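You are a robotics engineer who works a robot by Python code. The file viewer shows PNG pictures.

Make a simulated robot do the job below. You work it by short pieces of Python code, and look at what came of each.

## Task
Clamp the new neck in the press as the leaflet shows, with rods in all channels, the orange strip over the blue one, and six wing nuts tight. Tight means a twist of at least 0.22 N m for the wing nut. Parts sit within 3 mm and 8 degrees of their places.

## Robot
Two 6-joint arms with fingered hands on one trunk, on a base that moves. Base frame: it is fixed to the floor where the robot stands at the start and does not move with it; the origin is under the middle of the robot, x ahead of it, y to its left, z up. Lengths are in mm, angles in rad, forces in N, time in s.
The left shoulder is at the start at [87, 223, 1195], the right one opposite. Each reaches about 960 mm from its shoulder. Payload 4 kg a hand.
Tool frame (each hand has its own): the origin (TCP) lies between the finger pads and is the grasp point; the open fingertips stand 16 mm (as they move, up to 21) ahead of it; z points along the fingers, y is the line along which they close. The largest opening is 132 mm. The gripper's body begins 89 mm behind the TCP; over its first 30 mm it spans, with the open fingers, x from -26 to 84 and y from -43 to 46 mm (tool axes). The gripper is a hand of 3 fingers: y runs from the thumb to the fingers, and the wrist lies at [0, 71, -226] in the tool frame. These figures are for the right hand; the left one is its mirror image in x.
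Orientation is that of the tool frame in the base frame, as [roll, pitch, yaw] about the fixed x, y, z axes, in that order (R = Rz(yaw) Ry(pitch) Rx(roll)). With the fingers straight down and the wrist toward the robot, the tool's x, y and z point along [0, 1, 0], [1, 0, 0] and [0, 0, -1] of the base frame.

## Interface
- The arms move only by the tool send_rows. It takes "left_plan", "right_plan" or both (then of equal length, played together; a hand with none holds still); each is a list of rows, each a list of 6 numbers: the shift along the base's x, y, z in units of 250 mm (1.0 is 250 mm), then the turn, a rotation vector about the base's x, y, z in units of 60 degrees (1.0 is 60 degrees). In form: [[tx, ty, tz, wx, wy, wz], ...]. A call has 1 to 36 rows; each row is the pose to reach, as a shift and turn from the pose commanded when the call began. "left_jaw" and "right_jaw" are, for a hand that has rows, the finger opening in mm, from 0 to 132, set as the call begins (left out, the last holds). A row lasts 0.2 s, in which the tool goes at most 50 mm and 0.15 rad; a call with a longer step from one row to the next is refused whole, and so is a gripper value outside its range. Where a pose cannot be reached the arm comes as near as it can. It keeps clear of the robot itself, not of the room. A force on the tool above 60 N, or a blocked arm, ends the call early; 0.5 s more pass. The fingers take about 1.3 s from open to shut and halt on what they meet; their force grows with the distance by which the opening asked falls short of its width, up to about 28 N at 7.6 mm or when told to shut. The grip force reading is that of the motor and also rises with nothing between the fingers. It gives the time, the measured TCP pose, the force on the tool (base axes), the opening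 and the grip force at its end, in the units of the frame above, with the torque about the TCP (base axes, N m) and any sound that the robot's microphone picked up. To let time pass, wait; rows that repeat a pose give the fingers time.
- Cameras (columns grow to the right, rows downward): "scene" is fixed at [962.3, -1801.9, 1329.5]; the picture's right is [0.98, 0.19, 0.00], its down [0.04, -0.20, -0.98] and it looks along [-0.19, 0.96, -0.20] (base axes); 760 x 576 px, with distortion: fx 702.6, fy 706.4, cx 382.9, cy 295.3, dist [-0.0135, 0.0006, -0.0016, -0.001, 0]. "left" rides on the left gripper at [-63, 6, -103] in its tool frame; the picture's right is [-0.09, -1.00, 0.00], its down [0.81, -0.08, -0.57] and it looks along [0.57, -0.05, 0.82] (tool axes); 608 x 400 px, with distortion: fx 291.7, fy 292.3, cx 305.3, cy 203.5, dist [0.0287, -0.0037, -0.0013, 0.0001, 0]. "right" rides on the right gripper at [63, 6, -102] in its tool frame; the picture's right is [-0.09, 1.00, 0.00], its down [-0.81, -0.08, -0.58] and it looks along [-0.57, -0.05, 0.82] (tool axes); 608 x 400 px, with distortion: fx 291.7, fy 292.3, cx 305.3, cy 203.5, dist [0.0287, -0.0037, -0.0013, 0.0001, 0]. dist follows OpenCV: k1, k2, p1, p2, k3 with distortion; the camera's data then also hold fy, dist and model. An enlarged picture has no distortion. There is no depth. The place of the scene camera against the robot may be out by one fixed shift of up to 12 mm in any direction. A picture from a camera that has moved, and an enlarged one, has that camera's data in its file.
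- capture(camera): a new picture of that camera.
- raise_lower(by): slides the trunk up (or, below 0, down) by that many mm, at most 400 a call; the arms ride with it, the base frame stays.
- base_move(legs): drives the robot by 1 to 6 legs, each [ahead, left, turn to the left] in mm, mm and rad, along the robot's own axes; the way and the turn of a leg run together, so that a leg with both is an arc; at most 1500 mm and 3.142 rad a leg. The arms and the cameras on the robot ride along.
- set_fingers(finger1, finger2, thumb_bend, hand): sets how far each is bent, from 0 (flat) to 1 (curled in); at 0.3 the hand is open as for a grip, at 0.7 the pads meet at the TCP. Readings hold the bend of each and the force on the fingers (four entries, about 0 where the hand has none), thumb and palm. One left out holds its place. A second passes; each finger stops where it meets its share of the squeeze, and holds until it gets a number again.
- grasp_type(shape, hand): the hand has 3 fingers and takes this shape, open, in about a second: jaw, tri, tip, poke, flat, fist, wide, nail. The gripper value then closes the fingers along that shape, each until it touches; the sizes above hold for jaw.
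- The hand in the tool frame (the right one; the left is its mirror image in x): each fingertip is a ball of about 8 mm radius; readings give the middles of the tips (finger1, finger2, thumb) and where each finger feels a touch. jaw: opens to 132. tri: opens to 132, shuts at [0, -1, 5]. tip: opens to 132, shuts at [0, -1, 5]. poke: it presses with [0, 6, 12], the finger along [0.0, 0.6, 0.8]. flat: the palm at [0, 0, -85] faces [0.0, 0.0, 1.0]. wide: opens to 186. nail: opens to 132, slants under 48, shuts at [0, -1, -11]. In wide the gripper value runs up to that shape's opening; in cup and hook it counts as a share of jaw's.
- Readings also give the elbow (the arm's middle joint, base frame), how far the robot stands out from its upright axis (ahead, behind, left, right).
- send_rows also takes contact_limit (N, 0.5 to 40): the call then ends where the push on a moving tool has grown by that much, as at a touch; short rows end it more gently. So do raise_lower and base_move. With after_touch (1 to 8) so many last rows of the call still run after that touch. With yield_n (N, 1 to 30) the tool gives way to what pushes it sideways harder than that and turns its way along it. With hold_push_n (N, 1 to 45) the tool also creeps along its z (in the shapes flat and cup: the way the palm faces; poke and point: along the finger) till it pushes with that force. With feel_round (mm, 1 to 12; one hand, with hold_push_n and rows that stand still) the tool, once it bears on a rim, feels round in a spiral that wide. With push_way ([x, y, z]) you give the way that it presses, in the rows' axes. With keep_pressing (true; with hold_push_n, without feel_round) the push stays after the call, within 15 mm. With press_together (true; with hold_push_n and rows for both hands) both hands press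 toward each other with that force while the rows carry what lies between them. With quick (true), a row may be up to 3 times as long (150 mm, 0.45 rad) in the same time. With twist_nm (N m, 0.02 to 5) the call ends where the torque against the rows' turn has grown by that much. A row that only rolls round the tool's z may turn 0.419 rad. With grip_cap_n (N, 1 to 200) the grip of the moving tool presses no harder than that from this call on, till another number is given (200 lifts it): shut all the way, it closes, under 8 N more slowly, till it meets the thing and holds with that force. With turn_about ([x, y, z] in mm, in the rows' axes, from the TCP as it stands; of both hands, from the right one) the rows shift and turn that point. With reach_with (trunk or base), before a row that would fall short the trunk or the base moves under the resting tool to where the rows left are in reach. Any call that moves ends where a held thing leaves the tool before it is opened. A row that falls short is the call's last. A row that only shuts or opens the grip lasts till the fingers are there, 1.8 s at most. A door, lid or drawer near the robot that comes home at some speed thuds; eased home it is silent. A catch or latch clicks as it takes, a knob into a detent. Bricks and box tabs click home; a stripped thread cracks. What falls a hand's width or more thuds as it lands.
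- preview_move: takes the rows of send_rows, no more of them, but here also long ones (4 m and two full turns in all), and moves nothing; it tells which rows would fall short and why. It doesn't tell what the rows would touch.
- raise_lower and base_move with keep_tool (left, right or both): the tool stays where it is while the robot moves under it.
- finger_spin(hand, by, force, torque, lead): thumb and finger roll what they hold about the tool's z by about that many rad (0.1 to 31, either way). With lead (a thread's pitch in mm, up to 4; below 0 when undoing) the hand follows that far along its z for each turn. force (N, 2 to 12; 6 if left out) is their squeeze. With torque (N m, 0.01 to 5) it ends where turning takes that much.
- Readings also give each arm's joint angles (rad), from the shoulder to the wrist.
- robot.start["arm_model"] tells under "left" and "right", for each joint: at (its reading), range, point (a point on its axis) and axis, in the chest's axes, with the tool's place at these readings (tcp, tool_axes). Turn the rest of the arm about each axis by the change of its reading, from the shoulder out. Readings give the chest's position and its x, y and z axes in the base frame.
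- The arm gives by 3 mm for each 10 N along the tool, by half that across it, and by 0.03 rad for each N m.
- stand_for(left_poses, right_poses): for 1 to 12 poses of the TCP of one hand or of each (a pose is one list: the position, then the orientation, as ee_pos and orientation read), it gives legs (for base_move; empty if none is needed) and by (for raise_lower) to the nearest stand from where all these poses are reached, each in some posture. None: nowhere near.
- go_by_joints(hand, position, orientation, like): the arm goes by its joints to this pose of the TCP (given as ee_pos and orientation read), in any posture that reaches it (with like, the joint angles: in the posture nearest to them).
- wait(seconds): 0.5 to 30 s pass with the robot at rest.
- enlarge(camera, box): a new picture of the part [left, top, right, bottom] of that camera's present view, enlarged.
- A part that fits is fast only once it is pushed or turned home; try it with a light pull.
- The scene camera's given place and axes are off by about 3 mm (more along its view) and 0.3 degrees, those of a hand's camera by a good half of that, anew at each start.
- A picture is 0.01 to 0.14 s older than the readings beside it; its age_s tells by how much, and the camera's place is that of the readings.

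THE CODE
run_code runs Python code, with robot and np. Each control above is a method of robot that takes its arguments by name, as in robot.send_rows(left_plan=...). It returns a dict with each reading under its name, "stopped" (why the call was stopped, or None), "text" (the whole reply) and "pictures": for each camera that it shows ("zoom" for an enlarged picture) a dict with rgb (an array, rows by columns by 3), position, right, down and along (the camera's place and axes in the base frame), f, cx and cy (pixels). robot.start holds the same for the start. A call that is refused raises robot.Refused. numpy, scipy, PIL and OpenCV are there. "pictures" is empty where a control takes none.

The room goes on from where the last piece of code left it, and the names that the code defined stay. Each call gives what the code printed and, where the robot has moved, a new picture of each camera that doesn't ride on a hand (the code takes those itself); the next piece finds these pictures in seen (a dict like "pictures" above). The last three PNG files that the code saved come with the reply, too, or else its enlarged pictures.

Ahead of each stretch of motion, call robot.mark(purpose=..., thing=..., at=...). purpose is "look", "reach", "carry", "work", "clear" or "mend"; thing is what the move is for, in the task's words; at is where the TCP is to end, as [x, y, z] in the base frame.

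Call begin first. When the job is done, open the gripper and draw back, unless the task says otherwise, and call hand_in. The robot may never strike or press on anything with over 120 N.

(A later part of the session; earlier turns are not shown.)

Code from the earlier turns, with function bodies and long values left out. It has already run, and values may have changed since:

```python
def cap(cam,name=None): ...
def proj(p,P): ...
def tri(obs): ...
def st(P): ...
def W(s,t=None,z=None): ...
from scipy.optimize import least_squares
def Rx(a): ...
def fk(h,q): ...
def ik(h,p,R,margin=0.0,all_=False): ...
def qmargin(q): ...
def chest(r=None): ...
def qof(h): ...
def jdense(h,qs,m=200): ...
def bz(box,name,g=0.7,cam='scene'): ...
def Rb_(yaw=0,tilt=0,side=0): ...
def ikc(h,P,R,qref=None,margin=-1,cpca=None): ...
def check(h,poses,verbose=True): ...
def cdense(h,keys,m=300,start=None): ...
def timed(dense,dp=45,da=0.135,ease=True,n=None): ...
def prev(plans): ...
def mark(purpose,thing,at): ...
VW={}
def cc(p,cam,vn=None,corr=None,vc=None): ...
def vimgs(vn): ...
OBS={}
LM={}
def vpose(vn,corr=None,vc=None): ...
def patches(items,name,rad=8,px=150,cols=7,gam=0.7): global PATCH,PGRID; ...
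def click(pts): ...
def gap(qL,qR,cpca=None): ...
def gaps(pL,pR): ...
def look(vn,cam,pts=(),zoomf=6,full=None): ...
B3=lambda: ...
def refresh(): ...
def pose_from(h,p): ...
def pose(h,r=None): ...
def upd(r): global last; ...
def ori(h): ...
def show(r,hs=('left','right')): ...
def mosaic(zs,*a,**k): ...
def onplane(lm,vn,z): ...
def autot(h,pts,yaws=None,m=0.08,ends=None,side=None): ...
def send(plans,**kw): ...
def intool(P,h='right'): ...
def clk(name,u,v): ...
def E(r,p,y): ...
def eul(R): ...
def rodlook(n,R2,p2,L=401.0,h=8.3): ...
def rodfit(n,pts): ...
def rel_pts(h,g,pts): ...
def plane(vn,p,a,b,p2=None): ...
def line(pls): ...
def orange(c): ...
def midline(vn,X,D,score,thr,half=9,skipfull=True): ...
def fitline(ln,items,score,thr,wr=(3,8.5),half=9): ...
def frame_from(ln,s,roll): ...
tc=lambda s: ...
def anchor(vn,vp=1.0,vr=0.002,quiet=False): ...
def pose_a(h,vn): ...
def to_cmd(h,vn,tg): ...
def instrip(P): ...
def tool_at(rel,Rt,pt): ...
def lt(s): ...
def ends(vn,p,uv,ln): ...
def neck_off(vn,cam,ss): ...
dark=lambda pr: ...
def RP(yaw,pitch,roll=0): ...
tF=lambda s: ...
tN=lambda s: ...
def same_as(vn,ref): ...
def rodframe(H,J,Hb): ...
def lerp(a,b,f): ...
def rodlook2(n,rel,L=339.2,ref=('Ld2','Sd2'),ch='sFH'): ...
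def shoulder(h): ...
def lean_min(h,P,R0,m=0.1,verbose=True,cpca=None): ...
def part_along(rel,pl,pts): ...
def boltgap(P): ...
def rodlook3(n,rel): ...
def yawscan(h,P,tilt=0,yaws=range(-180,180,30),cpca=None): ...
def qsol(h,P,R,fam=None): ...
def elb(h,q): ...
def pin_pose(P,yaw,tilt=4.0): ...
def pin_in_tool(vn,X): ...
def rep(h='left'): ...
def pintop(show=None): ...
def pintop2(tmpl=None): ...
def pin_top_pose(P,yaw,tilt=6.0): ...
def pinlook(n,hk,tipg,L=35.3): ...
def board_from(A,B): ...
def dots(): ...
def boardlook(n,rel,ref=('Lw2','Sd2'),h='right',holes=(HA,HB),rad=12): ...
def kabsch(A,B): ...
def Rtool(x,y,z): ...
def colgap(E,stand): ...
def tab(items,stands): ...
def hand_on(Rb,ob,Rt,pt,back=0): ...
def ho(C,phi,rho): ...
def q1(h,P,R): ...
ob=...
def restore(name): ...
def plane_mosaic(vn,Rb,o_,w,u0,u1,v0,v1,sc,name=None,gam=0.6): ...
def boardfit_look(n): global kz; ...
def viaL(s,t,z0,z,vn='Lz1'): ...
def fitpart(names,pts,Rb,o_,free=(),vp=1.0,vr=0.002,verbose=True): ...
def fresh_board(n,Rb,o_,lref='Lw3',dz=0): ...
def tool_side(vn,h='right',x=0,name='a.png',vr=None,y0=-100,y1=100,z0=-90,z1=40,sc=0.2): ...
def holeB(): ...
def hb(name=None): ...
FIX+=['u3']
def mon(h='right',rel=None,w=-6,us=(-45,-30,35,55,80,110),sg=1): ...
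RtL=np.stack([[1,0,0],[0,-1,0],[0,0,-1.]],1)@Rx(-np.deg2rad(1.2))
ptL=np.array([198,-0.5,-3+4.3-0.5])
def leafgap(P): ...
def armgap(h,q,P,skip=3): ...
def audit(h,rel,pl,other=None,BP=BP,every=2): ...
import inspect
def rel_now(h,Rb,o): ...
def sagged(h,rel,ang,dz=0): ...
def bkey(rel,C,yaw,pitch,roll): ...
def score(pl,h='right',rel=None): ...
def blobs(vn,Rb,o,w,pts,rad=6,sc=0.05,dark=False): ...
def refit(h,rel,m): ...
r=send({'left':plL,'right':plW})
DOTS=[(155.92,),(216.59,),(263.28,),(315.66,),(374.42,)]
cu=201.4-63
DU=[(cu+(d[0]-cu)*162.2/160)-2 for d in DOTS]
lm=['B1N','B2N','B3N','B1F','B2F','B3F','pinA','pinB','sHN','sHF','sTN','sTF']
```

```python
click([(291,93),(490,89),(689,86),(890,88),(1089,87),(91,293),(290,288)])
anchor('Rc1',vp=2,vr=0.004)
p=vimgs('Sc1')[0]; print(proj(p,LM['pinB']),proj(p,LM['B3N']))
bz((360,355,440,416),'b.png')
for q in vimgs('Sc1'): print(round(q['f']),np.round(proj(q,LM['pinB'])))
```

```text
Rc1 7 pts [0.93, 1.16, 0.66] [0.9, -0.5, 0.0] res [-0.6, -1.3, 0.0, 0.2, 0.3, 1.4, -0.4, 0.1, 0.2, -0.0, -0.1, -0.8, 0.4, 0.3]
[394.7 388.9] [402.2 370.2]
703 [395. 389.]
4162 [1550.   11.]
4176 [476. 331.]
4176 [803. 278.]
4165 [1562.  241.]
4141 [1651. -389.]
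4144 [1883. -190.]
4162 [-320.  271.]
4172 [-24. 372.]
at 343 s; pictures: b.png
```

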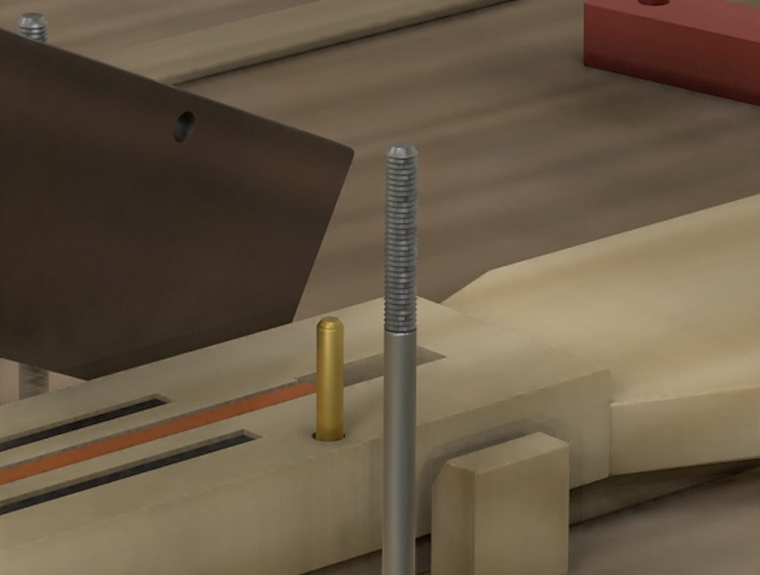

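```python
print([k for k in OBS if k[1] in('Rc1','Lc1')], np.linalg.norm(VW['Rc1']['imgs'][0]['position']-cap('right')['position']), np.linalg.norm(VW['Lc1']['imgs'][0]['position']-cap('left')['position']))
NV=[100]
def nv(cam,pts=(),zoomf=6):
    NV[0]+=1; vn=cam[0].upper()+'n%d'%NV[0]; assert vn not in VW
    look(vn,cam,pts,zoomf)
    if cam=='scene': same_as(vn,'Sd2')
    return vn
vS=nv('scene'); pS=vimgs(vS)[0]; pR=vimgs('Rc1')[0]
f=240/760
sp={(0,-29,-6):(101,99),(0,29,-6):(53,224),(25.2,23,-6):(101,222),(400,-23,-6):(599.5,278),(460,-29,-6):(656,288)}
f2=120/608
rp={(460,-29,0):(357,177),(460,-29,-6):(362,217),(460,29,0):(432,106),(400,-23,0):(37,269)}
pL=vimgs('Lc1')[0]
lp={(DU[0],0,0):(193,156),(DU[1],0,0):(284,268),(DU[2],0,0):(311,302)}
obs=[(pS,np.array(k,float),190+u*f,280+v*f) for k,(u,v) in sp.items()]+[(pR,np.array(k,float),250+u*f2,20+v*f2) for k,(u,v) in rp.items()]+[(pL,np.array(k,float),u,v) for k,(u,v) in lp.items()]
def res(x):
    R=RP(*x[3:]); return np.concatenate([np.array(proj(p,W(R@a+x[:3])))-[u,v] for p,a,u,v in obs])
so=least_squares(res,[60,60,1080,10,-20,-60]); print(so.x.round(1),so.fun.round(1))
Rbc=RP(*so.x[3:]); obc=so.x[:3]; print(Rbc.round(2).tolist())
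for a in [(0,-29,-3),(0,29,-3),(198,-29,-3),(198,29,-3),(290,-29,-3),(290,29,-3),(400,29,0),(460,-29,-3),(460,29,-3)]: print(a,(Rbc@a+obc).round(1))
print('L tcp in board',(Rbc.T@(st(pose('left')[0])-obc)).round(1))
```

```text
[('c1H', 'Lc1'), ('c1J', 'Lc1'), ('c1Hb', 'Lc1'), ('sFH', 'Lc1'), ('B2N', 'Rc1'), ('B3N', 'Rc1'), ('B1F', 'Rc1'), ('B2F', 'Rc1'), ('B3F', 'Rc1'), ('pinA', 'Rc1'), ('pinB', 'Rc1')] 0.0 396.51939422933657
[  60.2   12.1 1041.8   18.9  -30.9  -97.4] [-13.3  51.   -8.7  56.3  -9.9  56.8 -24.4  61.4 -26.2  61.5   5.3  -7.1   5.7  -9.4  -0.4  14.3  23.2  -5.3  55.9 185.8 -18.8  62.9 -36.   22.4]
[[0.81, -0.44, -0.38], [0.28, -0.29, 0.92], [-0.51, -0.85, -0.11]]
(0, -29, -3) [  74.1   17.6 1066.8]
(0, 29, -3) [  48.6    1.  1017.5]
(198, -29, -3) [234.9  72.6 965.2]
(198, 29, -3) [209.4  55.9 915.9]
(290, -29, -3) [309.6  98.1 918. ]
(290, 29, -3) [284.1  81.4 868.7]
(400, 29, 0) [372.3 114.7 811.9]
(460, -29, -3) [447.7 145.2 830.8]
(460, 29, -3) [422.2 128.6 781.4]
L tcp in board [204.7 -58.2  16.9]
at 343 s; pictures: none, as the robot has not moved
```

```python
vL=nv('left'); pL=vimgs(vL)[0]
obs=[(pS,np.array(k,float),190+u*f,280+v*f) for k,(u,v) in sp.items()]+[(pR,np.array(k,float),250+u*f2,20+v*f2) for k,(u,v) in rp.items()]
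so=least_squares(res,[60,60,1080,10,-20,-60]); print(so.x.round(1),so.fun.round(1))
Rbc=RP(*so.x[3:]); obc=so.x[:3]; print(Rbc.round(2).tolist())
for u in DU: print(u,np.round(proj(pL,W(Rbc@[u,0,0]+obc))))
for a in [(0,-29,-3),(0,29,-3),(198,-29,-3),(198,29,-3),(290,-29,-3),(290,29,-3),(400,29,0),(460,-29,-3),(460,29,-3)]: print(a,(Rbc@a+obc).round(1))
print('L tcp in board',(Rbc.T@(st(pose('left')[0])-obc)).round(1)); print('B3F axis in board',[(Rbc.T@(np.array([439.2,151.8,z])-obc)).round(1).tolist() for z in (880,900,920,940,974)])
```

```text
[ 104.1   60.3 1096.6   13.9  -24.7  -82.6] [ 0.3 -0.9 -0.2  0.4 -0.3  0.6 -0.   0.3  0.3 -0.1 -0.4 -0.4  0.7  0.   0.1  0.  -0.4  0.5]
[[0.88, -0.43, -0.19], [0.22, 0.02, 0.98], [-0.42, -0.9, 0.12]]
154.1609 [277. 265.]
215.6651125 [308. 301.]
262.99709999999993 [319. 314.]
316.097325 [326. 322.]
375.66527499999995 [331. 328.]
(0, -29, -3) [ 117.3   56.7 1122.3]
(0, 29, -3) [  92.1   58.1 1070.1]
(198, -29, -3) [ 291.8  100.  1039.5]
(198, 29, -3) [266.7 101.4 987.3]
(290, -29, -3) [ 372.9  120.2 1001. ]
(290, 29, -3) [347.8 121.6 948.8]
(400, 29, 0) [444.2 148.6 903.1]
(460, -29, -3) [522.8 157.4 929.9]
(460, 29, -3) [497.6 158.8 877.7]
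L tcp in board [180.5  40.7   0.2]
B3F axis in board [[406.0, 52.1, 1.4], [397.6, 34.1, 3.7], [389.3, 16.0, 6.0], [380.9, -2.0, 8.4], [366.7, -32.6, 12.3]]
at 343 s; pictures: none, as the robot has not moved
```

```python
def pinchR(psi,beta=0):
    "tool axes in the board frame: y=+w, z into the board from the near edge, turned by psi toward the heel"
    a=np.deg2rad(psi); z=np.array([-np.sin(a),np.cos(a),0]); y=np.array([0,0,1.]); return np.stack([np.cross(y,z),y,z],1)@Rx(np.deg2rad(beta))
cp,ca=chest(); qLn=qof('left')
def allik(h,P,R): return [q for q in ik(h,ca.T@(P-cp),ca.T@R,-1,all_=True) if q[3]>0.2]
for psi in (0,20,40):
  for u in (290,310):
    P,R=hand_on(Rbc,obc,pinchR(psi),np.array([u,-17,-3.])); q=ikc('right',P,R); print('pinch',psi,u,st(P).round(),q.round(2),round(qmargin(q),2),'gap',round(gap(qLn,q)))
for psi in (0,20,40):
  for C,yw,rl in (((278,100,1030),0,0),((278,100,1030),0,-25),((400,200,1050),0,0),((400,200,1050),0,-25),((400,200,1050),-30,0),((450,250,1050),-30,-25),((450,250,1050),20,-25)):
    Rb=RP(yw,0,rl); o=np.array(C,float)-Rb@[230,0,-3]
    P,R=hand_on(Rb,o,pinchR(psi),np.array([300,-17,-3.])); PL,RL=hand_on(Rb,o,RtL,ptL); qL=ikc('left',PL,RL)
    print(psi,C,yw,rl,'L',round(qmargin(qL),2),[(q[4:].round(1).tolist(),round(qmargin(q),2),round(gap(qL,q))) for q in allik('right',P,R) if qmargin(q)>-0.2])
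```

```text
pinch 0 290 [368. 120. 990.] [-0.9  0.4  0.   1.1  0.7 -1.8  0.6] 0.24 gap 32
pinch 0 310 [385. 125. 982.] [-0.9  0.4  0.   1.2  0.7 -1.8  0.5] 0.23 gap 49
pinch 20 290 [368. 120. 990.] [-0.8  0.3  0.   1.1  0.9 -1.7  0.2] 0.34 gap 58
pinch 20 310 [385. 125. 982.] [-0.8  0.3  0.   1.1  0.9 -1.7  0.2] 0.32 gap 76
pinch 40 290 [368. 120. 990.] [-0.7  0.3  0.   0.9  1.1 -1.6 -0.2] 0.38 gap 60
pinch 40 310 [385. 125. 982.] [-0.7  0.3  0.   0.9  1.1 -1.6 -0.2] 0.36 gap 79
0 (278, 100, 1030) 0 0 L 0.4 [([-0.9, -1.3, 1.9], np.float64(0.3), -46), ([2.2, 1.3, -1.3], np.float64(0.3), -46), ([1.9, -1.0, 2.6], np.float64(0.01), -74), ([-1.2, 1.0, -0.6], np.float64(0.01), -74)]
0 (278, 100, 1030) 0 -25 L 0.35 [([-0.4, -1.5, 1.5], np.float64(0.4), -75), ([2.7, 1.5, -1.7], np.float64(0.16), -75)]
0 (400, 200, 1050) 0 0 L 0.04 [([-0.9, -1.3, 1.5], np.float64(0.55), 29), ([2.3, 1.3, -1.6], np.float64(0.55), 29), ([1.3, -0.9, 3.1], np.float64(-0.2), -12), ([-1.8, 0.9, -0.0], np.float64(-0.2), -12)]
0 (400, 200, 1050) 0 -25 L -0.02 [([-0.4, -1.5, 1.2], np.float64(0.48), -27), ([2.7, 1.5, -2.0], np.float64(0.13), -27)]
0 (400, 200, 1050) -30 0 L 0.5 [([-0.8, -1.6, 2.1], np.float64(0.43), -26), ([2.3, 1.6, -1.1], np.float64(0.43), -26), ([2.2, -1.1, 2.6], np.float64(-0.03), -65), ([-0.9, 1.1, -0.5], np.float64(-0.03), -65)]
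0 (450, 250, 1050) -30 -25 L 0.31 [([-0.4, -1.7, 1.6], np.float64(0.33), -76), ([2.7, 1.7, -1.5], np.float64(0.16), -76)]
0 (450, 250, 1050) 20 -25 L -0.45 [([-0.2, -1.3, 0.5], np.float64(0.67), 29), ([2.9, 1.3, -2.6], np.float64(-0.07), 29)]
20 (278, 100, 1030) 0 0 L 0.4 [([-0.9, -1.1, 1.5], np.float64(0.33), -7), ([2.2, 1.1, -1.6], np.float64(0.33), -7), ([1.3, -0.8, 3.0], np.float64(-0.12), -59), ([-1.8, 0.8, -0.2], np.float64(-0.12), -59)]
20 (278, 100, 1030) 0 -25 L 0.35 [([-0.4, -1.3, 1.2], np.float64(0.45), -60), ([2.8, 1.3, -2.0], np.float64(0.08), -60)]
20 (400, 200, 1050) 0 0 L 0.04 [([-0.8, -1.0, 1.2], np.float64(0.65), 40), ([2.3, 1.0, -2.0], np.float64(0.52), 40)]
20 (400, 200, 1050) 0 -25 L -0.02 [([-0.2, -1.3, 0.8], np.float64(0.74), 40), ([2.9, 1.3, -2.3], np.float64(-0.06), 40)]
20 (400, 200, 1050) -30 0 L 0.5 [([-0.9, -1.5, 1.7], np.float64(0.46), -11), ([2.3, 1.5, -1.4], np.float64(0.46), -11), ([1.7, -0.9, 2.9], np.float64(-0.17), -50), ([-1.4, 0.9, -0.2], np.float64(-0.17), -50)]
20 (450, 250, 1050) -30 -25 L 0.31 [([-0.4, -1.4, 1.4], np.float64(0.56), -45), ([2.7, 1.4, -1.8], np.float64(0.14), -45)]
20 (450, 250, 1050) 20 -25 L -0.45 [([0.1, -1.2, -0.0], np.float64(0.76), 40), ([-3.0, 1.2, 3.1], np.float64(-0.13), 40)]
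40 (278, 100, 1030) 0 0 L 0.4 [([-0.8, -0.8, 1.1], np.float64(0.44), 34), ([2.4, 0.8, -2.0], np.float64(0.44), 34), ([0.7, -0.9, -3.1], np.float64(-0.15), -27), ([-2.5, 0.9, 0.0], np.float64(-0.15), -27)]
40 (278, 100, 1030) 0 -25 L 0.35 [([-0.1, -1.0, 0.8], np.float64(0.57), -1), ([3.0, 1.0, -2.4], np.float64(-0.14), -1)]
40 (400, 200, 1050) 0 0 L 0.04 [([-0.4, -0.6, 0.5], np.float64(0.86), 42), ([2.7, 0.6, -2.6], np.float64(0.13), 42)]
40 (400, 200, 1050) 0 -25 L -0.02 [([0.1, -1.1, 0.3], np.float64(0.74), 42), ([-3.0, 1.1, -2.9], np.float64(-0.15), 42)]
40 (400, 200, 1050) -30 0 L 0.5 [([-0.9, -1.2, 1.4], np.float64(0.49), 10), ([2.3, 1.2, -1.7], np.float64(0.49), 10)]
40 (450, 250, 1050) -30 -25 L 0.31 [([-0.3, -1.1, 1.1], np.float64(0.79), 21), ([2.8, 1.1, -2.1], np.float64(0.02), 21)]
40 (450, 250, 1050) 20 -25 L -0.45 [([0.5, -1.3, -0.5], np.float64(0.68), 42), ([-2.6, 1.3, 2.6], np.float64(0.22), 42)]
at 343 s; pictures: none, as the robot has not moved
```

```python
def handpts(h,P,R,w):
    sg=1 if h=='right' else -1; pts=[]
    ch=np.array([[w/2+8,5],[w*0.42+25,-15],[w*0.27+40,-45],[33,-92]])
    for x,s_ in ((12,1),(-12,1),(0,-1)):
        pts.append([x,s_*(w/2+4),11,4])
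        for k,(a,b) in enumerate(zip(ch[:-1],ch[1:])):
            for f in np.linspace(0,1,5): c=a+f*(b-a); pts.append([x,s_*(c[0]+(3 if s_<0 and k>0 else 0)),c[1],9 if k==0 else 11.5])
    for y in (-18,0,20): pts+= [[0,y,-108,27],[0,y,-135,30]]
    pts+=[[sg*63,6,-108,24],[sg*40,6,-115,18],[0,25,-165,42],[0,71,-226,58]]
    pts=np.array(pts,float); return st(P+pts[:,:3]@R.T),pts[:,3]
def hb(h,P,R,w):
    X,r_=handpts(h,P,R,w); return round(min(boltgap(X[k:k+1])-r_[k] for k in range(len(X))),1)
def hh(a,b): 
    X,r1=handpts(*a); Y,r2=handpts(*b); return round(float((np.linalg.norm(X[:,None]-Y[None],axis=2)-r1[:,None]-r2[None]).min()),1)
def hpart(h,P,R,w,Rb,o,size=(460,58,6)):
    X,r_=handpts(h,P,R,w); Y=(X-o)@Rb; d=np.maximum(np.abs(Y-[size[0]/2,0,-size[2]/2])-np.array(size)/2,0); return round(float((np.linalg.norm(d,axis=1)-r_).min()),1)
for psi in (25,30,35):
  for u in (275,285,295):
    P,R=hand_on(Rbc,obc,pinchR(psi),np.array([u,-17,-3.])); q=ikc('right',P,R)
    Rb=RP(0,0,0); o=np.array([278.5,100,1040])-Rb@[230,0,-3]
    P2,R2=hand_on(Rb,o,pinchR(psi,12),np.array([u,-17,-3.])); P3,R3=hand_on(Rb,o,pinchR(psi,-12),np.array([u,-17,-3.])); PL,RL=hand_on(Rb,o,RtL,ptL); qL=ikc('left',PL,RL)
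    print(psi,u,'pinch: m',round(qmargin(q),2),'bolt',hb('right',P,R,30),'hands',hh(('right',P,R,30),('left',*pose('left'),3)),hh(('right',P,R,3),('left',*pose('left'),100)),
      '| flat:',[(round(qmargin(ikc('right',a,b)),2),round(gap(qL,ikc('right',a,b))),hh(('right',a,b,30),('left',PL,RL,70)),hb('right',a,b,30)) for a,b in ((P2,R2),(P3,R3))])
print((B3().T@R2[:,2]).round(2),(B3().T@R3[:,2]).round(2))
```

```text
25 275 pinch: m 0.37 bolt 51.1 hands 74.2 87.2 | flat: [(np.float64(0.39), -19, 40.8, np.float64(49.1)), (np.float64(0.02), -46, 42.2, np.float64(43.1))]
25 285 pinch: m 0.36 bolt 43.9 hands 83.0 93.8 | flat: [(np.float64(0.39), -18, 49.9, np.float64(57.8)), (np.float64(0.01), -47, 51.5, np.float64(52.4))]
25 295 pinch: m 0.35 bolt 37.5 hands 91.9 100.8 | flat: [(np.float64(0.39), -17, 59.2, np.float64(63.7)), (np.float64(-0.0), -47, 60.5, np.float64(51.9))]
30 275 pinch: m 0.38 bolt 47.8 hands 74.8 87.9 | flat: [(np.float64(0.41), -12, 41.4, np.float64(50.8)), (np.float64(-0.0), -39, 42.7, np.float64(44.7))]
30 285 pinch: m 0.37 bolt 40.8 hands 83.6 94.5 | flat: [(np.float64(0.41), -10, 50.6, np.float64(59.5)), (np.float64(-0.02), -39, 51.5, np.float64(50.6))]
30 295 pinch: m 0.36 bolt 34.7 hands 92.5 101.5 | flat: [(np.float64(0.41), -7, 59.9, np.float64(59.2)), (np.float64(-0.06), -39, 60.6, np.float64(44.2))]
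35 275 pinch: m 0.39 bolt 44.6 hands 75.5 88.7 | flat: [(np.float64(0.43), -3, 42.2, np.float64(52.5)), (np.float64(0.38), 21, 42.7, np.float64(46.1))]
35 285 pinch: m 0.38 bolt 37.7 hands 84.2 95.3 | flat: [(np.float64(0.44), 1, 50.6, np.float64(61.3)), (np.float64(0.38), 29, 51.6, np.float64(42.4))]
35 295 pinch: m 0.37 bolt 32.0 hands 93.1 102.3 | flat: [(np.float64(0.44), 3, 59.1, np.float64(54.3)), (np.float64(0.39), 38, 60.7, np.float64(36.4))]
[-0.6  0.8 -0.2] [-0.6  0.8  0.2]
at 343 s; pictures: none, as the robot has not moved
```

```python
RtP=pinchR(42,-6); ptP=np.array([264,-16,-3.])
PP,RPp=hand_on(Rbc,obc,RtP,ptP); vW=B3()@Rbc[:,1]
k1=(PP-50*vW-25*RPp[:,2],RPp); k2=(PP-25*vW-8*RPp[:,2],RPp)
q1_=ikc('right',*k1); print(q1_.round(2),qmargin(q1_))
d1,Q1=jdense('right',[q1_]); mid=d1[len(d1)//2]
dd=cdense('right',[(mid[0]+[0,0,25],mid[1]),k1,k2]); plR=timed(dd,dp=35,da=0.125); check('right',plR)
for i,(p,R) in enumerate(plR): print(i,st(p).round(),'bolt',hb('right',p,R,60),'board',hpart('right',p,R,60 if i<4 else 34,Rbc,obc),'hands',hh(('right',p,R,40),('left',*pose('left'),3)))
gaps([],plR); prev({'right':plR})
for be in (-6,-12,-18):
    Rb=RP(0,0,0); o=np.array([278.5,100,1040])-Rb@[230,0,-3]
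    P3,R3=hand_on(Rb,o,pinchR(42,be),ptP); PL,RL=hand_on(Rb,o,RtL,ptL); qL=ikc('left',PL,RL); q=ikc('right',P3,R3,np.array([-1,0,0,1.5,-0.8,-0.8,1.1])); print(be,q.round(2),round(qmargin(q),2),round(gap(qL,q)),hh(('right',P3,R3,30),('left',PL,RL,70)),hb('right',P3,R3,30))
```

```text
[-0.7  0.1  0.   1.4  1.2 -1.6  0. ] 0.3604912474189743
  right: 18 rows, min margin 0.33 at 13, max dq 0.12, elbow z>= 1205, end q [-0.72, 0.21, 0.0, 1.17, 1.17, -1.56, -0.07]
0 [ 606.  140. 1049.] bolt 155.3 board 130.6 hands 302.0
1 [ 595.  148. 1050.] bolt 145.9 board 123.6 hands 291.2
2 [ 583.  154. 1051.] bolt 136.5 board 115.7 hands 280.4
3 [ 571.  158. 1051.] bolt 127.2 board 108.7 hands 269.5
4 [ 558.  162. 1052.] bolt 118.0 board 103.9 hands 258.5
5 [ 544.  164. 1052.] bolt 109.1 board 99.1 hands 247.5
6 [ 530.  165. 1053.] bolt 100.7 board 94.6 hands 236.1
7 [ 515.  166. 1053.] bolt 93.0 board 90.1 hands 223.8
8 [ 501.  164. 1054.] bolt 87.4 board 85.6 hands 211.7
9 [ 488.  159. 1054.] bolt 80.8 board 80.9 hands 200.9
10 [ 475.  152. 1054.] bolt 71.7 board 75.9 hands 190.6
11 [ 463.  145. 1054.] bolt 64.7 board 70.5 hands 180.5
12 [ 449.  137. 1054.] bolt 60.7 board 64.6 hands 169.9
13 [ 434.  129. 1054.] bolt 60.5 board 58.1 hands 154.6
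14 [ 415.  120. 1055.] bolt 66.5 board 49.9 hands 132.0
15 [ 383.  114. 1052.] bolt 72.0 board 36.2 hands 99.9
16 [ 369.  114. 1034.] bolt 59.5 board 18.4 hands 90.8
17 [ 363.  114. 1026.] bolt 53.9 board 14.0 hands 84.9
  arm gap 48 at 17
every row is in reach
-6 [-1.4  0.1  0.   1.2 -1.  -0.7  1.3] 0.44 12 33.8 40.6
-12 [-1.4  0.1  0.   1.1 -1.2 -0.7  1.5] 0.43 12 34.1 39.0
-18 [-1.4  0.2  0.   1.  -1.5 -0.6  1.8] 0.43 12 34.4 37.3
at 343 s; pictures: scene
```

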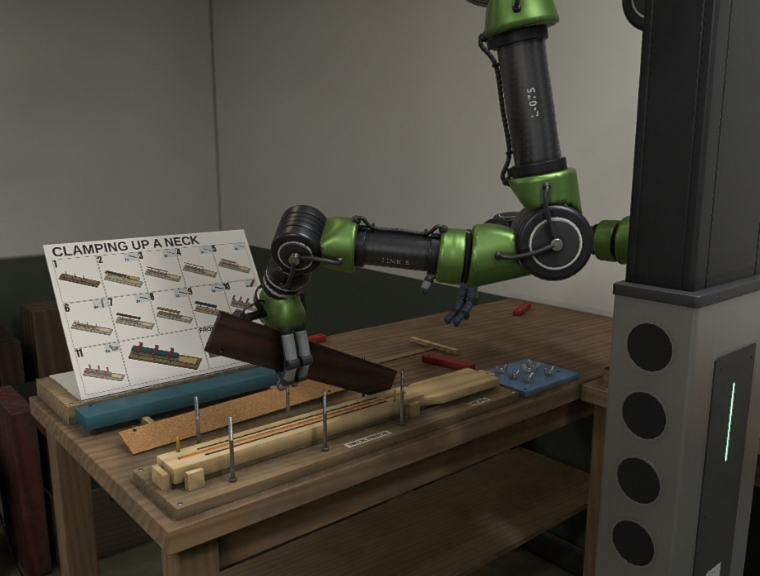

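```python
Rs=Rbc; Cs=Rbc@[230,0,-3]+obc
def flatpose(C,yw,rl=0,pt=0):
    Rb=RP(yw,pt,rl); return Rb,np.array(C,float)-Rb@[230,0,-3]
for C,yw,rl in (((278,100,1040),0,0),((300,140,1040),0,0),((330,160,1030),-5,0),((330,160,1030),-10,0),((340,130,1030),-5,0),((340,130,1030),0,0),((300,160,1030),0,0),((300,160,1030),5,0),((300,160,1030),0,-10),((320,180,1030),-5,0),((360,160,1030),-10,0)):
    Rb,o=flatpose(C,yw,rl); PL,RL=hand_on(Rb,o,RtL,ptL); qL=ikc('left',PL,RL); qL2=ikc('left',PL+[0,0,30],RL)
    e=hand_on(Rb,o,pinchR(42,-12),ptP); mid=hand_on(*flatpose((Cs+C)/2+[0,0,10],(13.9+yw)/2,-70,-3),pinchR(42,-6),ptP)
    dd=cdense('right',[mid,e],m=30,start=(PP,RPp)); q=ikc('right',PP,RPp); gs=[]; ms=[]
    for p,R in dd: q=ikc('right',p,R,q); gs.append(gap(qL2,q)); ms.append(qmargin(q))
    print(C,yw,rl,'L m',round(qmargin(qL),2),round(qmargin(qL2),2),'R m',round(min(ms),2),'gap min',round(min(gs)),'end',round(gap(qL,q)),'col',round(colgap(st(ca@fk('left',qL)[2]+cp),(635.5,-228))),round(colgap(st(ca@fk('right',q)[2]+cp),(635.5,-228))),q.round(1))
```

```text
(278, 100, 1040) 0 0 L m 0.37 0.29 R m 0.43 gap min 11 end 12 col 14 79 [-1.4  0.1  0.   1.1 -1.2 -0.7  1.5]
(300, 140, 1040) 0 0 L m 0.41 0.33 R m 0.51 gap min 15 end 12 col 31 89 [-1.3  0.1  0.   1.2 -1.2 -0.6  1.4]
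(330, 160, 1030) -5 0 L m 0.44 0.37 R m 0.51 gap min 8 end 12 col 39 91 [-1.3  0.1  0.   1.1 -1.2 -0.6  1.5]
(330, 160, 1030) -10 0 L m 0.46 0.39 R m 0.51 gap min 9 end 12 col 44 86 [-1.4  0.1  0.   1.1 -1.2 -0.7  1.6]
(340, 130, 1030) -5 0 L m 0.38 0.31 R m 0.49 gap min -2 end 12 col 8 91 [-1.4  0.   0.   1.2 -1.2 -0.7  1.5]
(340, 130, 1030) 0 0 L m 0.37 0.29 R m 0.51 gap min -3 end 12 col 4 97 [-1.3 -0.   0.   1.2 -1.2 -0.5  1.5]
(300, 160, 1030) 0 0 L m 0.43 0.39 R m 0.51 gap min 15 end 12 col 47 93 [-1.3  0.1  0.   1.1 -1.2 -0.5  1.5]
(300, 160, 1030) 5 0 L m 0.34 0.31 R m 0.51 gap min 14 end 12 col 42 96 [-1.2  0.1  0.   1.1 -1.2 -0.4  1.3]
(300, 160, 1030) 0 -10 L m 0.33 0.31 R m 0.51 gap min 18 end 12 col 85 94 [-1.3  0.1  0.   1.2 -0.8 -0.5  1.1]
(320, 180, 1030) -5 0 L m 0.43 0.4 R m 0.51 gap min 14 end 12 col 61 93 [-1.3  0.1  0.   1.1 -1.2 -0.6  1.5]
(360, 160, 1030) -10 0 L m 0.43 0.36 R m 0.51 gap min -2 end 12 col 35 92 [-1.3  0.   0.   1.2 -1.2 -0.7  1.6]
at 343 s; pictures: none, as the robot has not moved
```

```python
dd=cdense('right',[(mid[0]*0+d1[len(d1)//2][0]+[0,0,25],d1[len(d1)//2][1]),k1,k2]); plR=timed(dd,dp=35,da=0.125)
plR=plR[:-1]+[lerp(k2,(PP,RPp),f_) for f_ in (0.1,0.5,0.82,1.0)]
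print([hpart('right',p,R,34,Rbc,obc) for p,R in plR[-7:]]); check('right',plR); g=gaps([],plR)
if g>10 and prev({'right':plR}):
    mark('mend','fretboard',PP); r=send({'right':plR},right_jaw=34); rep('right'); cap('right','b.png'); bz((190,280,430,462),'a.png')
```

```text
[49.9, 36.2, 18.4, 13.2, 12.8, 12.5, 12.3]
  right: 21 rows, min margin 0.33 at 13, max dq 0.12, elbow z>= 1205, end q [-0.75, 0.28, 0.0, 0.99, 1.18, -1.49, -0.16]
  arm gap 34 at 20
every row is in reach
t 348.6 stopped: None base [ 635.5 -228. ] -0.2 chest z 1581.6
  right [346.28, 113.62, 1000.16] yaw/tilt/side [5.4, 9.05, -67.81] F [-0.1, -0.1, -0.7] T [-0.01, 0.01, 0.0] w 33.9 gf 0.1 q [-0.75, 0.28, 0.0, 1.0, 1.18, -1.49, -0.16]
  >> ["right joints allow a turn about the tool's z of: [2.618, -2.793]"]
   miss right [1.93, -1.15, -0.05] mrad [0.6, 2.6, 2.7]
348.6 [0.6, 0.6, 0.59] [[12.0, 25.3, 4.9], [-12.0, 25.4, 4.7], [0.3, -25.8, 3.9]] None [0.1, 0.0, 0.0, 0.0, 0.0, 0.1] [0.0, -0.1, -0.7]
at 349 s; pictures: scene, b.png, a.png
```

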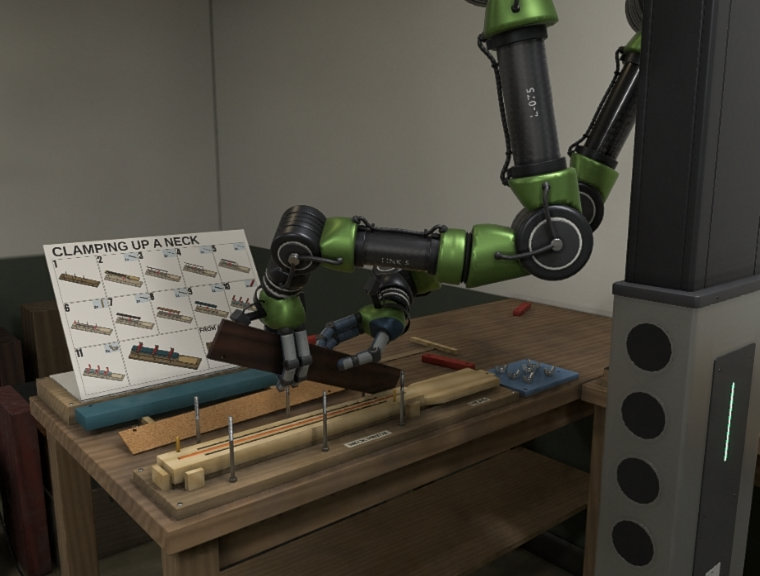

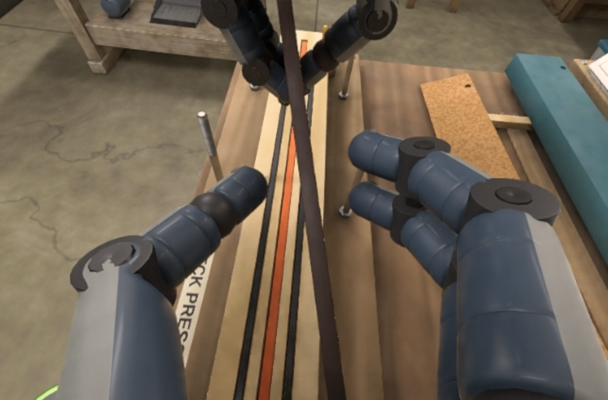

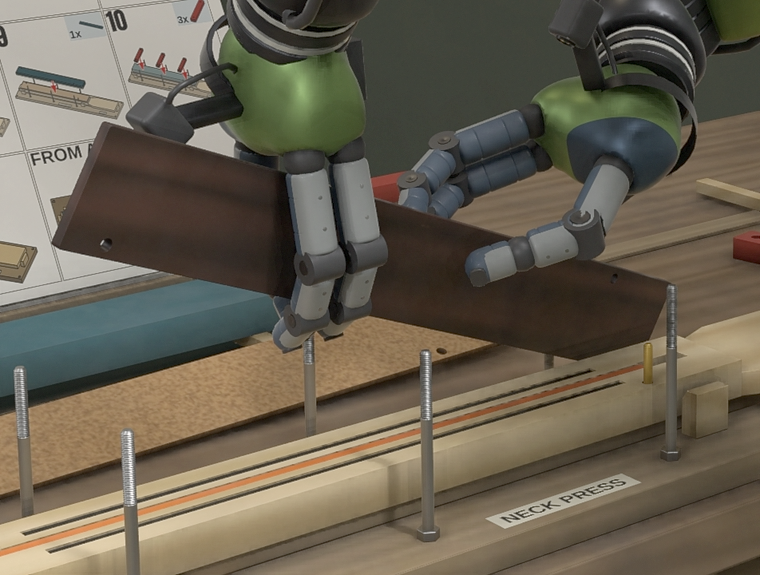

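```python
vS=nv('scene'); pS=vimgs(vS)[0]; vR=nv('right'); pR=vimgs(vR)[0]
sp={(0,-29,-6):(107,123),(0,29,-6):(57,247),(25.2,23,-6):(106,245),(400,-23,-6):(614,277)}
obs=[(pS,np.array(k,float),190+u*f,280+v*f) for k,(u,v) in sp.items()]
def res2(x):
    R=RP(*x[3:6]); e=[np.array(proj(pR,W(R@[x[6+i],-29,-3]+x[:3])))-uv for i,uv in enumerate(([288,50],[307,200],[335,390]))]
    return np.r_[res(x[:6]),np.concatenate(e),(R@[460,29,-3]+x[:3])[2]-877.7]
so=least_squares(res2,list(so.x[:6])+[200,260,330]); print(so.x.round(1),so.fun.round(1))
Rbc=RP(*so.x[3:6]); obc=so.x[:3]; p,R=pose('right')
tips=np.array([Rbc.T@(st(p+R@v)-obc) for v in ([12,0,5],[-12,0,5],[0,0,4])]); print(tips.round(1))
if tips[:,1].min()>-25 and abs(tips[2,2]+3)<4:
    r=send({'right':[pose('right')]},right_jaw=0,grip_cap_n=25); rep('right'); rep('left'); cap('right','b.png'); bz((190,280,430,462),'a.png')
```

```text
[ 107.2   61.6 1085.4   13.5  -23.1  -79.2  204.1  264.5  328.5] [ 0.7 -0.4  0.1  0.5 -0.2  0.1 -0.7  0.6 -0.2  0.   1.2 -0.2 -0.9  0.1  0.5]
[[246.3 -23.   -1.2]
 [263.6  -6.4  -2.2]
 [255.7 -15.4  -1.8]]
t 350.9 stopped: None base [ 635.5 -228.1] -0.2 chest z 1581.6
  right [346.34, 113.67, 1000.06] yaw/tilt/side [5.34, 9.08, -67.81] F [-0.3, 0.3, 0.9] T [0.04, -0.0, -0.06] w 1.6 gf 24.9 q [-0.75, 0.28, 0.0, 1.0, 1.18, -1.49, -0.16]
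  >> ["right joints allow a turn about the tool's z of: [2.618, -2.793]"]
   miss right [0.05, 0.05, -0.09] mrad [0.6, 0.1, -1.2]
350.9 [0.71, 0.7, 0.69] [[11.7, 6.8, 5.5], [-11.8, 7.5, 5.1], [-0.8, -10.1, 3.4]] [[11.5, 1.4, 4.6], [-12.0, 1.6, 5.0], [0.7, -3.5, 4.6]] [12.3, 13.2, 0.0, 0.0, 25.1, 0.1] [-0.4, -0.1, 0.9]
350.9 [0.72, 0.72, 0.73] [[-12.2, 1.4, 4.7], [12.4, 4.2, 5.3], [0.4, -3.9, 1.7]] None [0.1, 0.1, 0.1, 0.0, 0.1, 0.1] [0.9, -0.4, 0.6]
at 351 s; pictures: scene, b.png, a.png
```

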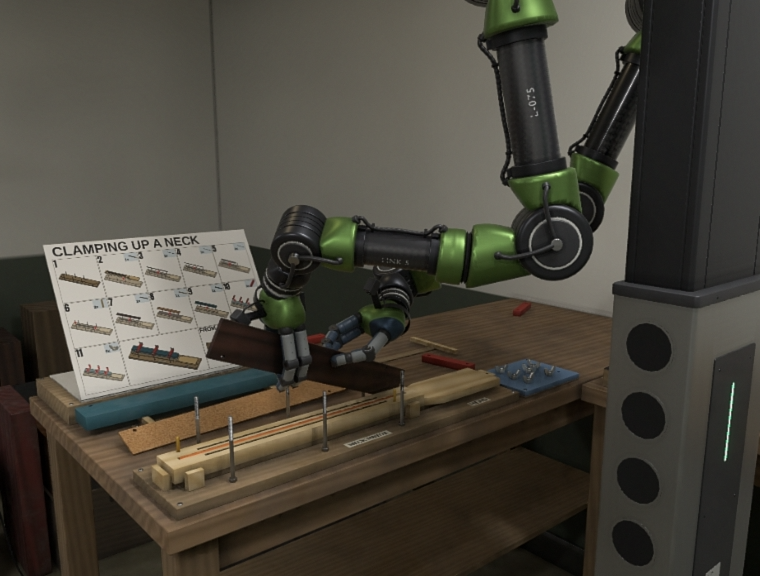

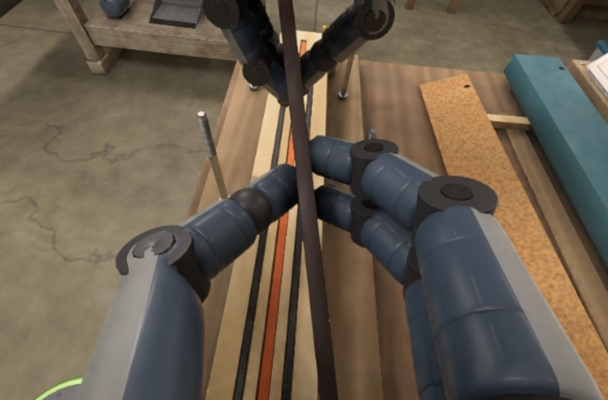

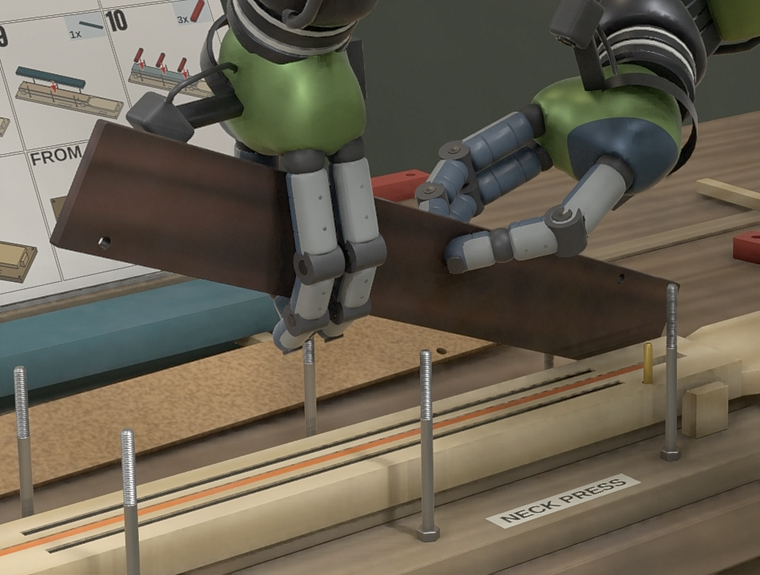

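```python
vS=nv('scene'); pS=vimgs(vS)[0]; vR=nv('right'); pR=vimgs(vR)[0]
sp={(0,-29,-6):(106,120),(0,29,-6):(55,245),(25.2,23,-6):(104,243),(400,-23,-6):(621,278),(460,-29,-6):(680,287)}
obs=[(pS,np.array(k,float),190+u*f,280+v*f) for k,(u,v) in sp.items()]
def res2(x):
    R=RP(*x[3:6]); e=[np.array(proj(pR,W(R@[x[6+i],-29,-3]+x[:3])))-uv for i,uv in enumerate(([290,50],[307,200],[326,390]))]
    return np.r_[res(x[:6]),np.concatenate(e),(R@[460,29,-3]+x[:3])[2]-877.7]
so=least_squares(res2,so.x); print(so.x.round(1),so.fun.round(1))
Rbc=RP(*so.x[3:6]); obc=so.x[:3]; p,R=pose('right'); relR=(pose('right'),Rbc,obc)
print(np.array([Rbc.T@(st(p+R@v)-obc) for v in ([11.7,6.8,5.5],[-11.8,7.5,5.1],[-.8,-10.1,3.4])]).round(1))
print('B3F axis in board',[(Rbc.T@(np.array([439.2,151.8,z])-obc)).round(1).tolist() for z in (880,900,920,940,974)])
for a in [(0,-29,-3),(0,29,-3),(120,-29,-3),(180,-29,-3),(180,29,-3),(400,29,0),(460,-29,-3),(460,29,-3)]: print(a,(Rbc@a+obc).round(1))
print('L tcp in board',(Rbc.T@(st(pose('left')[0])-obc)).round(1), hpart('left',*pose('left'),90,Rbc,obc))
cap('left','c.png');
```

```text
[ 109.2   68.3 1084.8   11.8  -23.1  -80.6  201.9  261.7  324.5] [-0.3 -0.3 -0.1  0.2 -0.1 -0.1  0.2  0.5  0.6 -0.3  0.1 -0.  -0.8  0.1  0.7 -0.1 -0.1]
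[[243.4 -21.5   5.9]
 [260.6  -5.5   6.3]
 [253.1 -13.9 -11.2]]
B3F axis in board [[393.2, 56.6, 5.1], [385.4, 38.4, 8.1], [377.5, 20.3, 11.1], [369.7, 2.1, 14.1], [356.3, -28.7, 19.2]]
(0, -29, -3) [ 121.5   63.  1110.7]
(0, 29, -3) [  97.6   67.7 1058. ]
(120, -29, -3) [ 229.6   85.6 1063.6]
(180, -29, -3) [ 283.6   96.9 1040.1]
(180, 29, -3) [259.7 101.6 987.4]
(400, 29, 0) [457.4 145.9 901.6]
(460, -29, -3) [535.7 149.5 930.3]
(460, 29, -3) [511.8 154.2 877.6]
L tcp in board [169.   37.6  -2.6] -5.3
at 351 s; pictures: c.png
```

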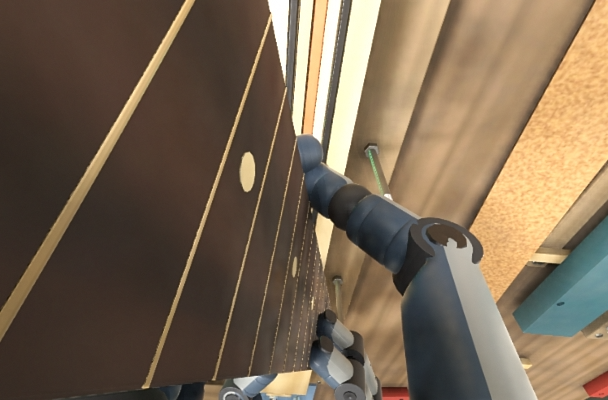

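```python
p,R=pose('left'); tgL=(W(246.5,112,1078),Rb_(180,0))
pl=[(p,R)]*3+timed(cdense('left',[(W(246,106,1015),lerp((p,R),tgL,0.3)[1]),tgL]),dp=24)
print([hpart('left',a,b,96,Rbc,obc) for a,b in pl],[hh(('right',*pose('right'),2),('left',a,b,96)) for a,b in pl],[hb('left',a,b,96) for a,b in pl]); check('left',pl); g=gaps(pl,[])
if g>10 and prev({'left':pl}):
    mark('mend','fretboard',tgL[0]); r=send({'left':pl},left_jaw=96); rep('right'); cap('right','b.png'); bz((190,280,430,462),'a.png')
```

```text
[-5.3, -5.3, -5.3, 1.4, 18.0, 25.7, 20.6, 18.5, 19.4] [83.9, 83.9, 83.9, 82.5, 81.8, 84.9, 91.7, 97.9, 100.6] [np.float64(9.8), np.float64(9.8), np.float64(9.8), np.float64(16.5), np.float64(33.3), np.float64(52.0), np.float64(71.4), np.float64(85.2), np.float64(91.1)]
  left: 9 rows, min margin 0.30 at 8, max dq 0.06, elbow z>= 1214, end q [0.74, -0.32, 0.0, 2.26, 0.46, -1.41, 2.45]
  arm gap 33 at 0
every row is in reach
t 353.9 stopped: None base [ 635.5 -228.1] -0.2 chest z 1581.6
  left [245.99, 111.07, 1078.18] yaw/tilt/side [-179.85, 0.2, -0.01] F [0.3, 0.5, 0.1] T [0.04, 0.01, -0.03] w 95.3 gf 0.0 q [0.74, -0.32, 0.0, 2.26, 0.45, -1.41, 2.46]
  >> ["left joints allow a turn about the tool's z of: [0.873, -0.349]"]
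   miss left [-0.51, -0.93, 0.18] mrad [-3.4, -0.1, 2.6]
353.9 [0.71, 0.7, 0.69] [[11.7, 6.8, 5.5], [-11.8, 7.5, 5.1], [-0.8, -10.1, 3.4]] [[11.1, 2.6, 3.4], [-11.6, 2.4, 4.8], [0.2, -4.3, 3.6]] [12.0, 13.0, 0.0, 0.0, 25.2, 0.1] [0.1, -0.7, 0.5]
at 354 s; pictures: scene, b.png, a.png
```

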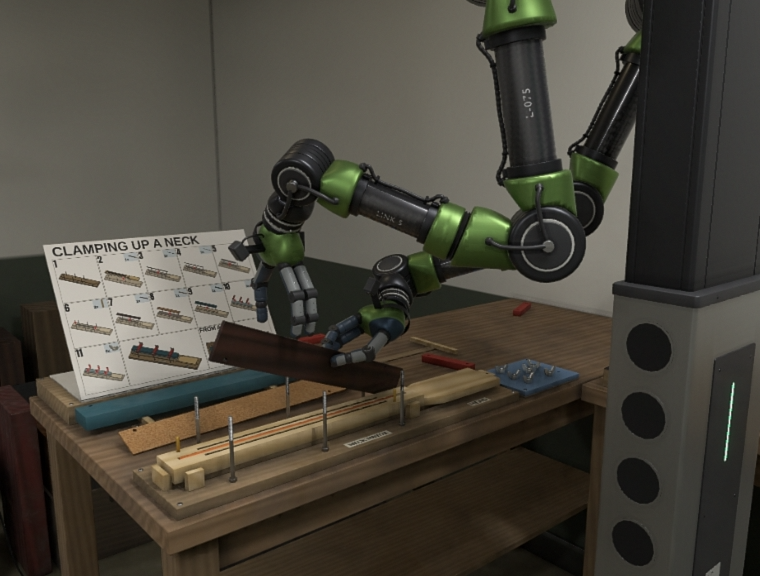

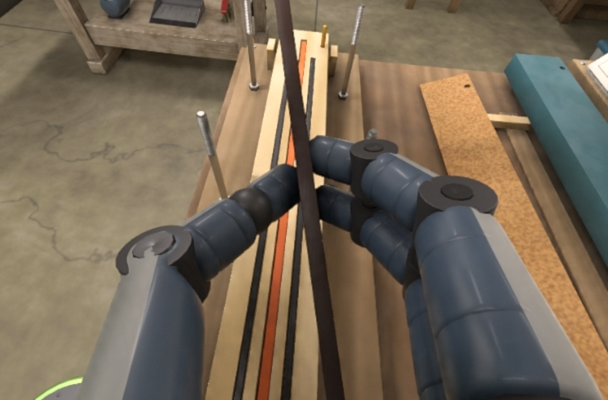

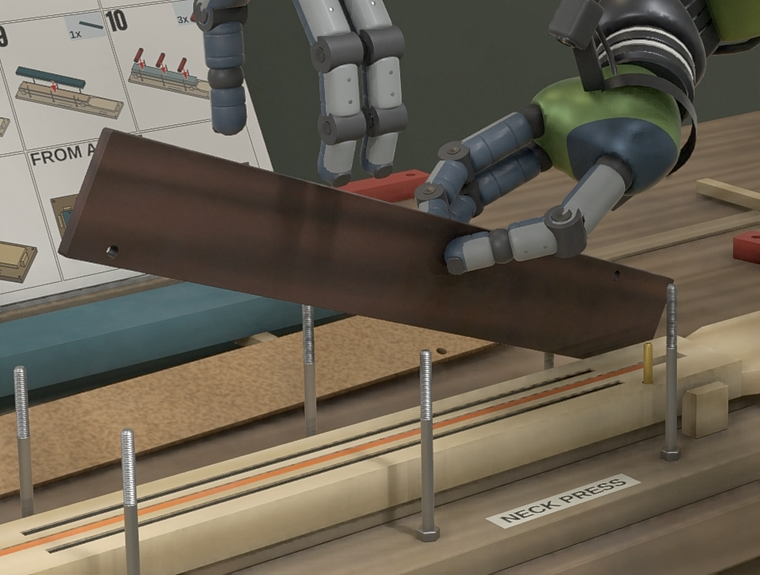

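```python
vS=nv('scene'); pS=vimgs(vS)[0]; vR=nv('right'); pR=vimgs(vR)[0]
sp={(0,-29,-6):(110,128),(0,29,-6):(64,255),(25.2,23,-6):(112,252),(400,-23,-6):(616,274)}
obs=[(pS,np.array(k,float),190+u*f,280+v*f) for k,(u,v) in sp.items()]
def res2(x):
    R=RP(*x[3:6]); e=[np.array(proj(pR,W(R@[x[6+i],-29,-3]+x[:3])))-uv for i,uv in enumerate(([288,50],[307,200],[333,390]))]
    return np.r_[res(x[:6]),np.concatenate(e),0.5*((R@[253.1,-13.9,-11.2]+x[:3])-st(pose('right')[0]+pose('right')[1]@[-.8,-10.1,3.4]))]
so=least_squares(res2,so.x); print(so.x.round(1),so.fun.round(1))
Rbc=RP(*so.x[3:6]); obc=so.x[:3]; relR=(pose('right'),Rbc,obc); print((Rbc@[460,29,-3]+obc).round(1))
print('B3F axis in board',[(Rbc.T@(np.array([439.2,151.8,z])-obc)).round(1).tolist() for z in (900,920,940,974)])
pin=np.array([253,-14,-3.]); P0=Rbc@pin+obc; print(P0.round(1)); y0,pt0,r0=so.x[3:6]
def pkey(P,yw,pt,rl): Rb=RP(yw,pt,rl); return tool_at(relR,Rb,np.array(P,float)-Rb@pin)
keys=[pkey(P0+[0,-1,9],y0-1,pt0+8,r0),pkey((334,104,1024),5,-3,-72),pkey((315,97,1030),1,0,-36),pkey((301.5,96,1032),0,0,2)]
plR=timed(cdense('right',keys),dp=20,da=0.095); check('right',plR)
BPf=[[u,v,w] for u in range(0,461,5) for v in (-29,-15,0,15,29) for w in (0,-6)]
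A_=part_along(relR,plR,BPf)
def neckgap(P): 
    d=np.maximum(np.abs(P-[282,100.1,893])-[234,29,16.3],0); d2=np.maximum(np.abs(P-[490,136,890])-[14,7,16],0); return min(np.linalg.norm(d,axis=1).min(),np.linalg.norm(d2,axis=1).min())
for i,((p,R),a) in enumerate(zip(plR,A_)):
    D=B3().T@R@pose('right')[1].T@B3(); Rb=D@Rbc; o=D@(obc-st(pose('right')[0]))+st(p)
    print(i,st(p).round(),'low',round(a[:,2].min()),'bolt',round(boltgap(a),1),'neck',round(neckgap(a),1),'hand-bolt',hb('right',p,R,2),'L-board',hpart('left',*pose('left'),96,Rb,o),'hands',hh(('right',p,R,2),('left',*pose('left'),96)))
g=gaps([],plR); ok=prev({'right':plR})
```

```text
[ 108.9   61.9 1081.9   13.2  -22.4  -81.8  202.3  262.4  324.9] [ 0.2 -0.2 -0.1  0.3 -0.1 -0.1  0.3  0.3 -0.3  0.   0.5 -0.1 -0.1  0.   0.  -0.1  0.3]
[512.  157.8 879.9]
B3F axis in board [[385.6, 39.3, 6.4], [378.0, 21.0, 9.1], [370.4, 2.7, 11.7], [357.4, -28.4, 16.2]]
[342.8 111.8 998. ]
  right: 21 rows, min margin 0.48 at 20, max dq 0.17, elbow z>= 1210, end q [-1.39, 0.11, 0.0, 1.17, -0.96, -0.63, 1.21]
0 [ 346.  114. 1003.] low 892 bolt 6.3 neck 2.4 hand-bolt 47.7 L-board 19.8 hands 99.7
1 [ 346.  113. 1009.] low 914 bolt 7.8 neck 15.5 hand-bolt 59.3 L-board 23.0 hands 96.0
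2 [ 344.  111. 1016.] low 934 bolt 9.8 neck 33.0 hand-bolt 66.0 L-board 25.9 hands 90.8
3 [ 342.  108. 1021.] low 951 bolt 13.8 neck 45.6 hand-bolt 69.9 L-board 29.2 hands 84.9
4 [ 338.  106. 1026.] low 966 bolt 18.2 neck 58.4 hand-bolt 71.7 L-board 32.4 hands 79.3
5 [ 335.  104. 1028.] low 978 bolt 22.4 neck 69.6 hand-bolt 72.1 L-board 35.4 hands 74.6
6 [ 332.  102. 1030.] low 986 bolt 25.4 neck 76.4 hand-bolt 70.3 L-board 36.4 hands 70.3
7 [ 329.  100. 1031.] low 987 bolt 27.3 neck 78.0 hand-bolt 66.6 L-board 36.1 hands 66.5
8 [ 326.   99. 1032.] low 990 bolt 28.6 neck 80.5 hand-bolt 63.2 L-board 35.4 hands 62.9
9 [ 324.   98. 1032.] low 993 bolt 30.0 neck 83.9 hand-bolt 60.0 L-board 34.7 hands 59.7
10 [ 321.   97. 1033.] low 997 bolt 30.4 neck 87.7 hand-bolt 57.0 L-board 33.9 hands 56.6
11 [ 319.   96. 1033.] low 1000 bolt 31.6 neck 91.0 hand-bolt 54.2 L-board 33.1 hands 53.9
12 [ 317.   96. 1033.] low 1003 bolt 33.7 neck 94.1 hand-bolt 51.6 L-board 33.0 hands 51.3
13 [ 315.   95. 1033.] low 1006 bolt 36.3 neck 97.1 hand-bolt 49.3 L-board 33.1 hands 48.7
14 [ 313.   95. 1033.] low 1010 bolt 39.0 neck 100.6 hand-bolt 47.4 L-board 33.3 hands 45.9
15 [ 311.   94. 1033.] low 1014 bolt 41.8 neck 104.5 hand-bolt 45.5 L-board 33.5 hands 42.9
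16 [ 309.   94. 1034.] low 1018 bolt 45.1 neck 108.6 hand-bolt 43.8 L-board 33.8 hands 40.2
17 [ 307.   93. 1034.] low 1022 bolt 49.0 neck 112.9 hand-bolt 42.6 L-board 34.2 hands 37.9
18 [ 306.   93. 1034.] low 1026 bolt 53.0 neck 117.3 hand-bolt 41.5 L-board 34.8 hands 35.9
19 [ 305.   93. 1034.] low 1029 bolt 55.9 neck 119.4 hand-bolt 38.0 L-board 35.3 hands 34.8
20 [ 304.   93. 1034.] low 1028 bolt 57.2 neck 119.2 hand-bolt 36.5 L-board 34.9 hands 34.4
  arm gap 31 at 20
every row is in reach
at 354 s; pictures: scene
```

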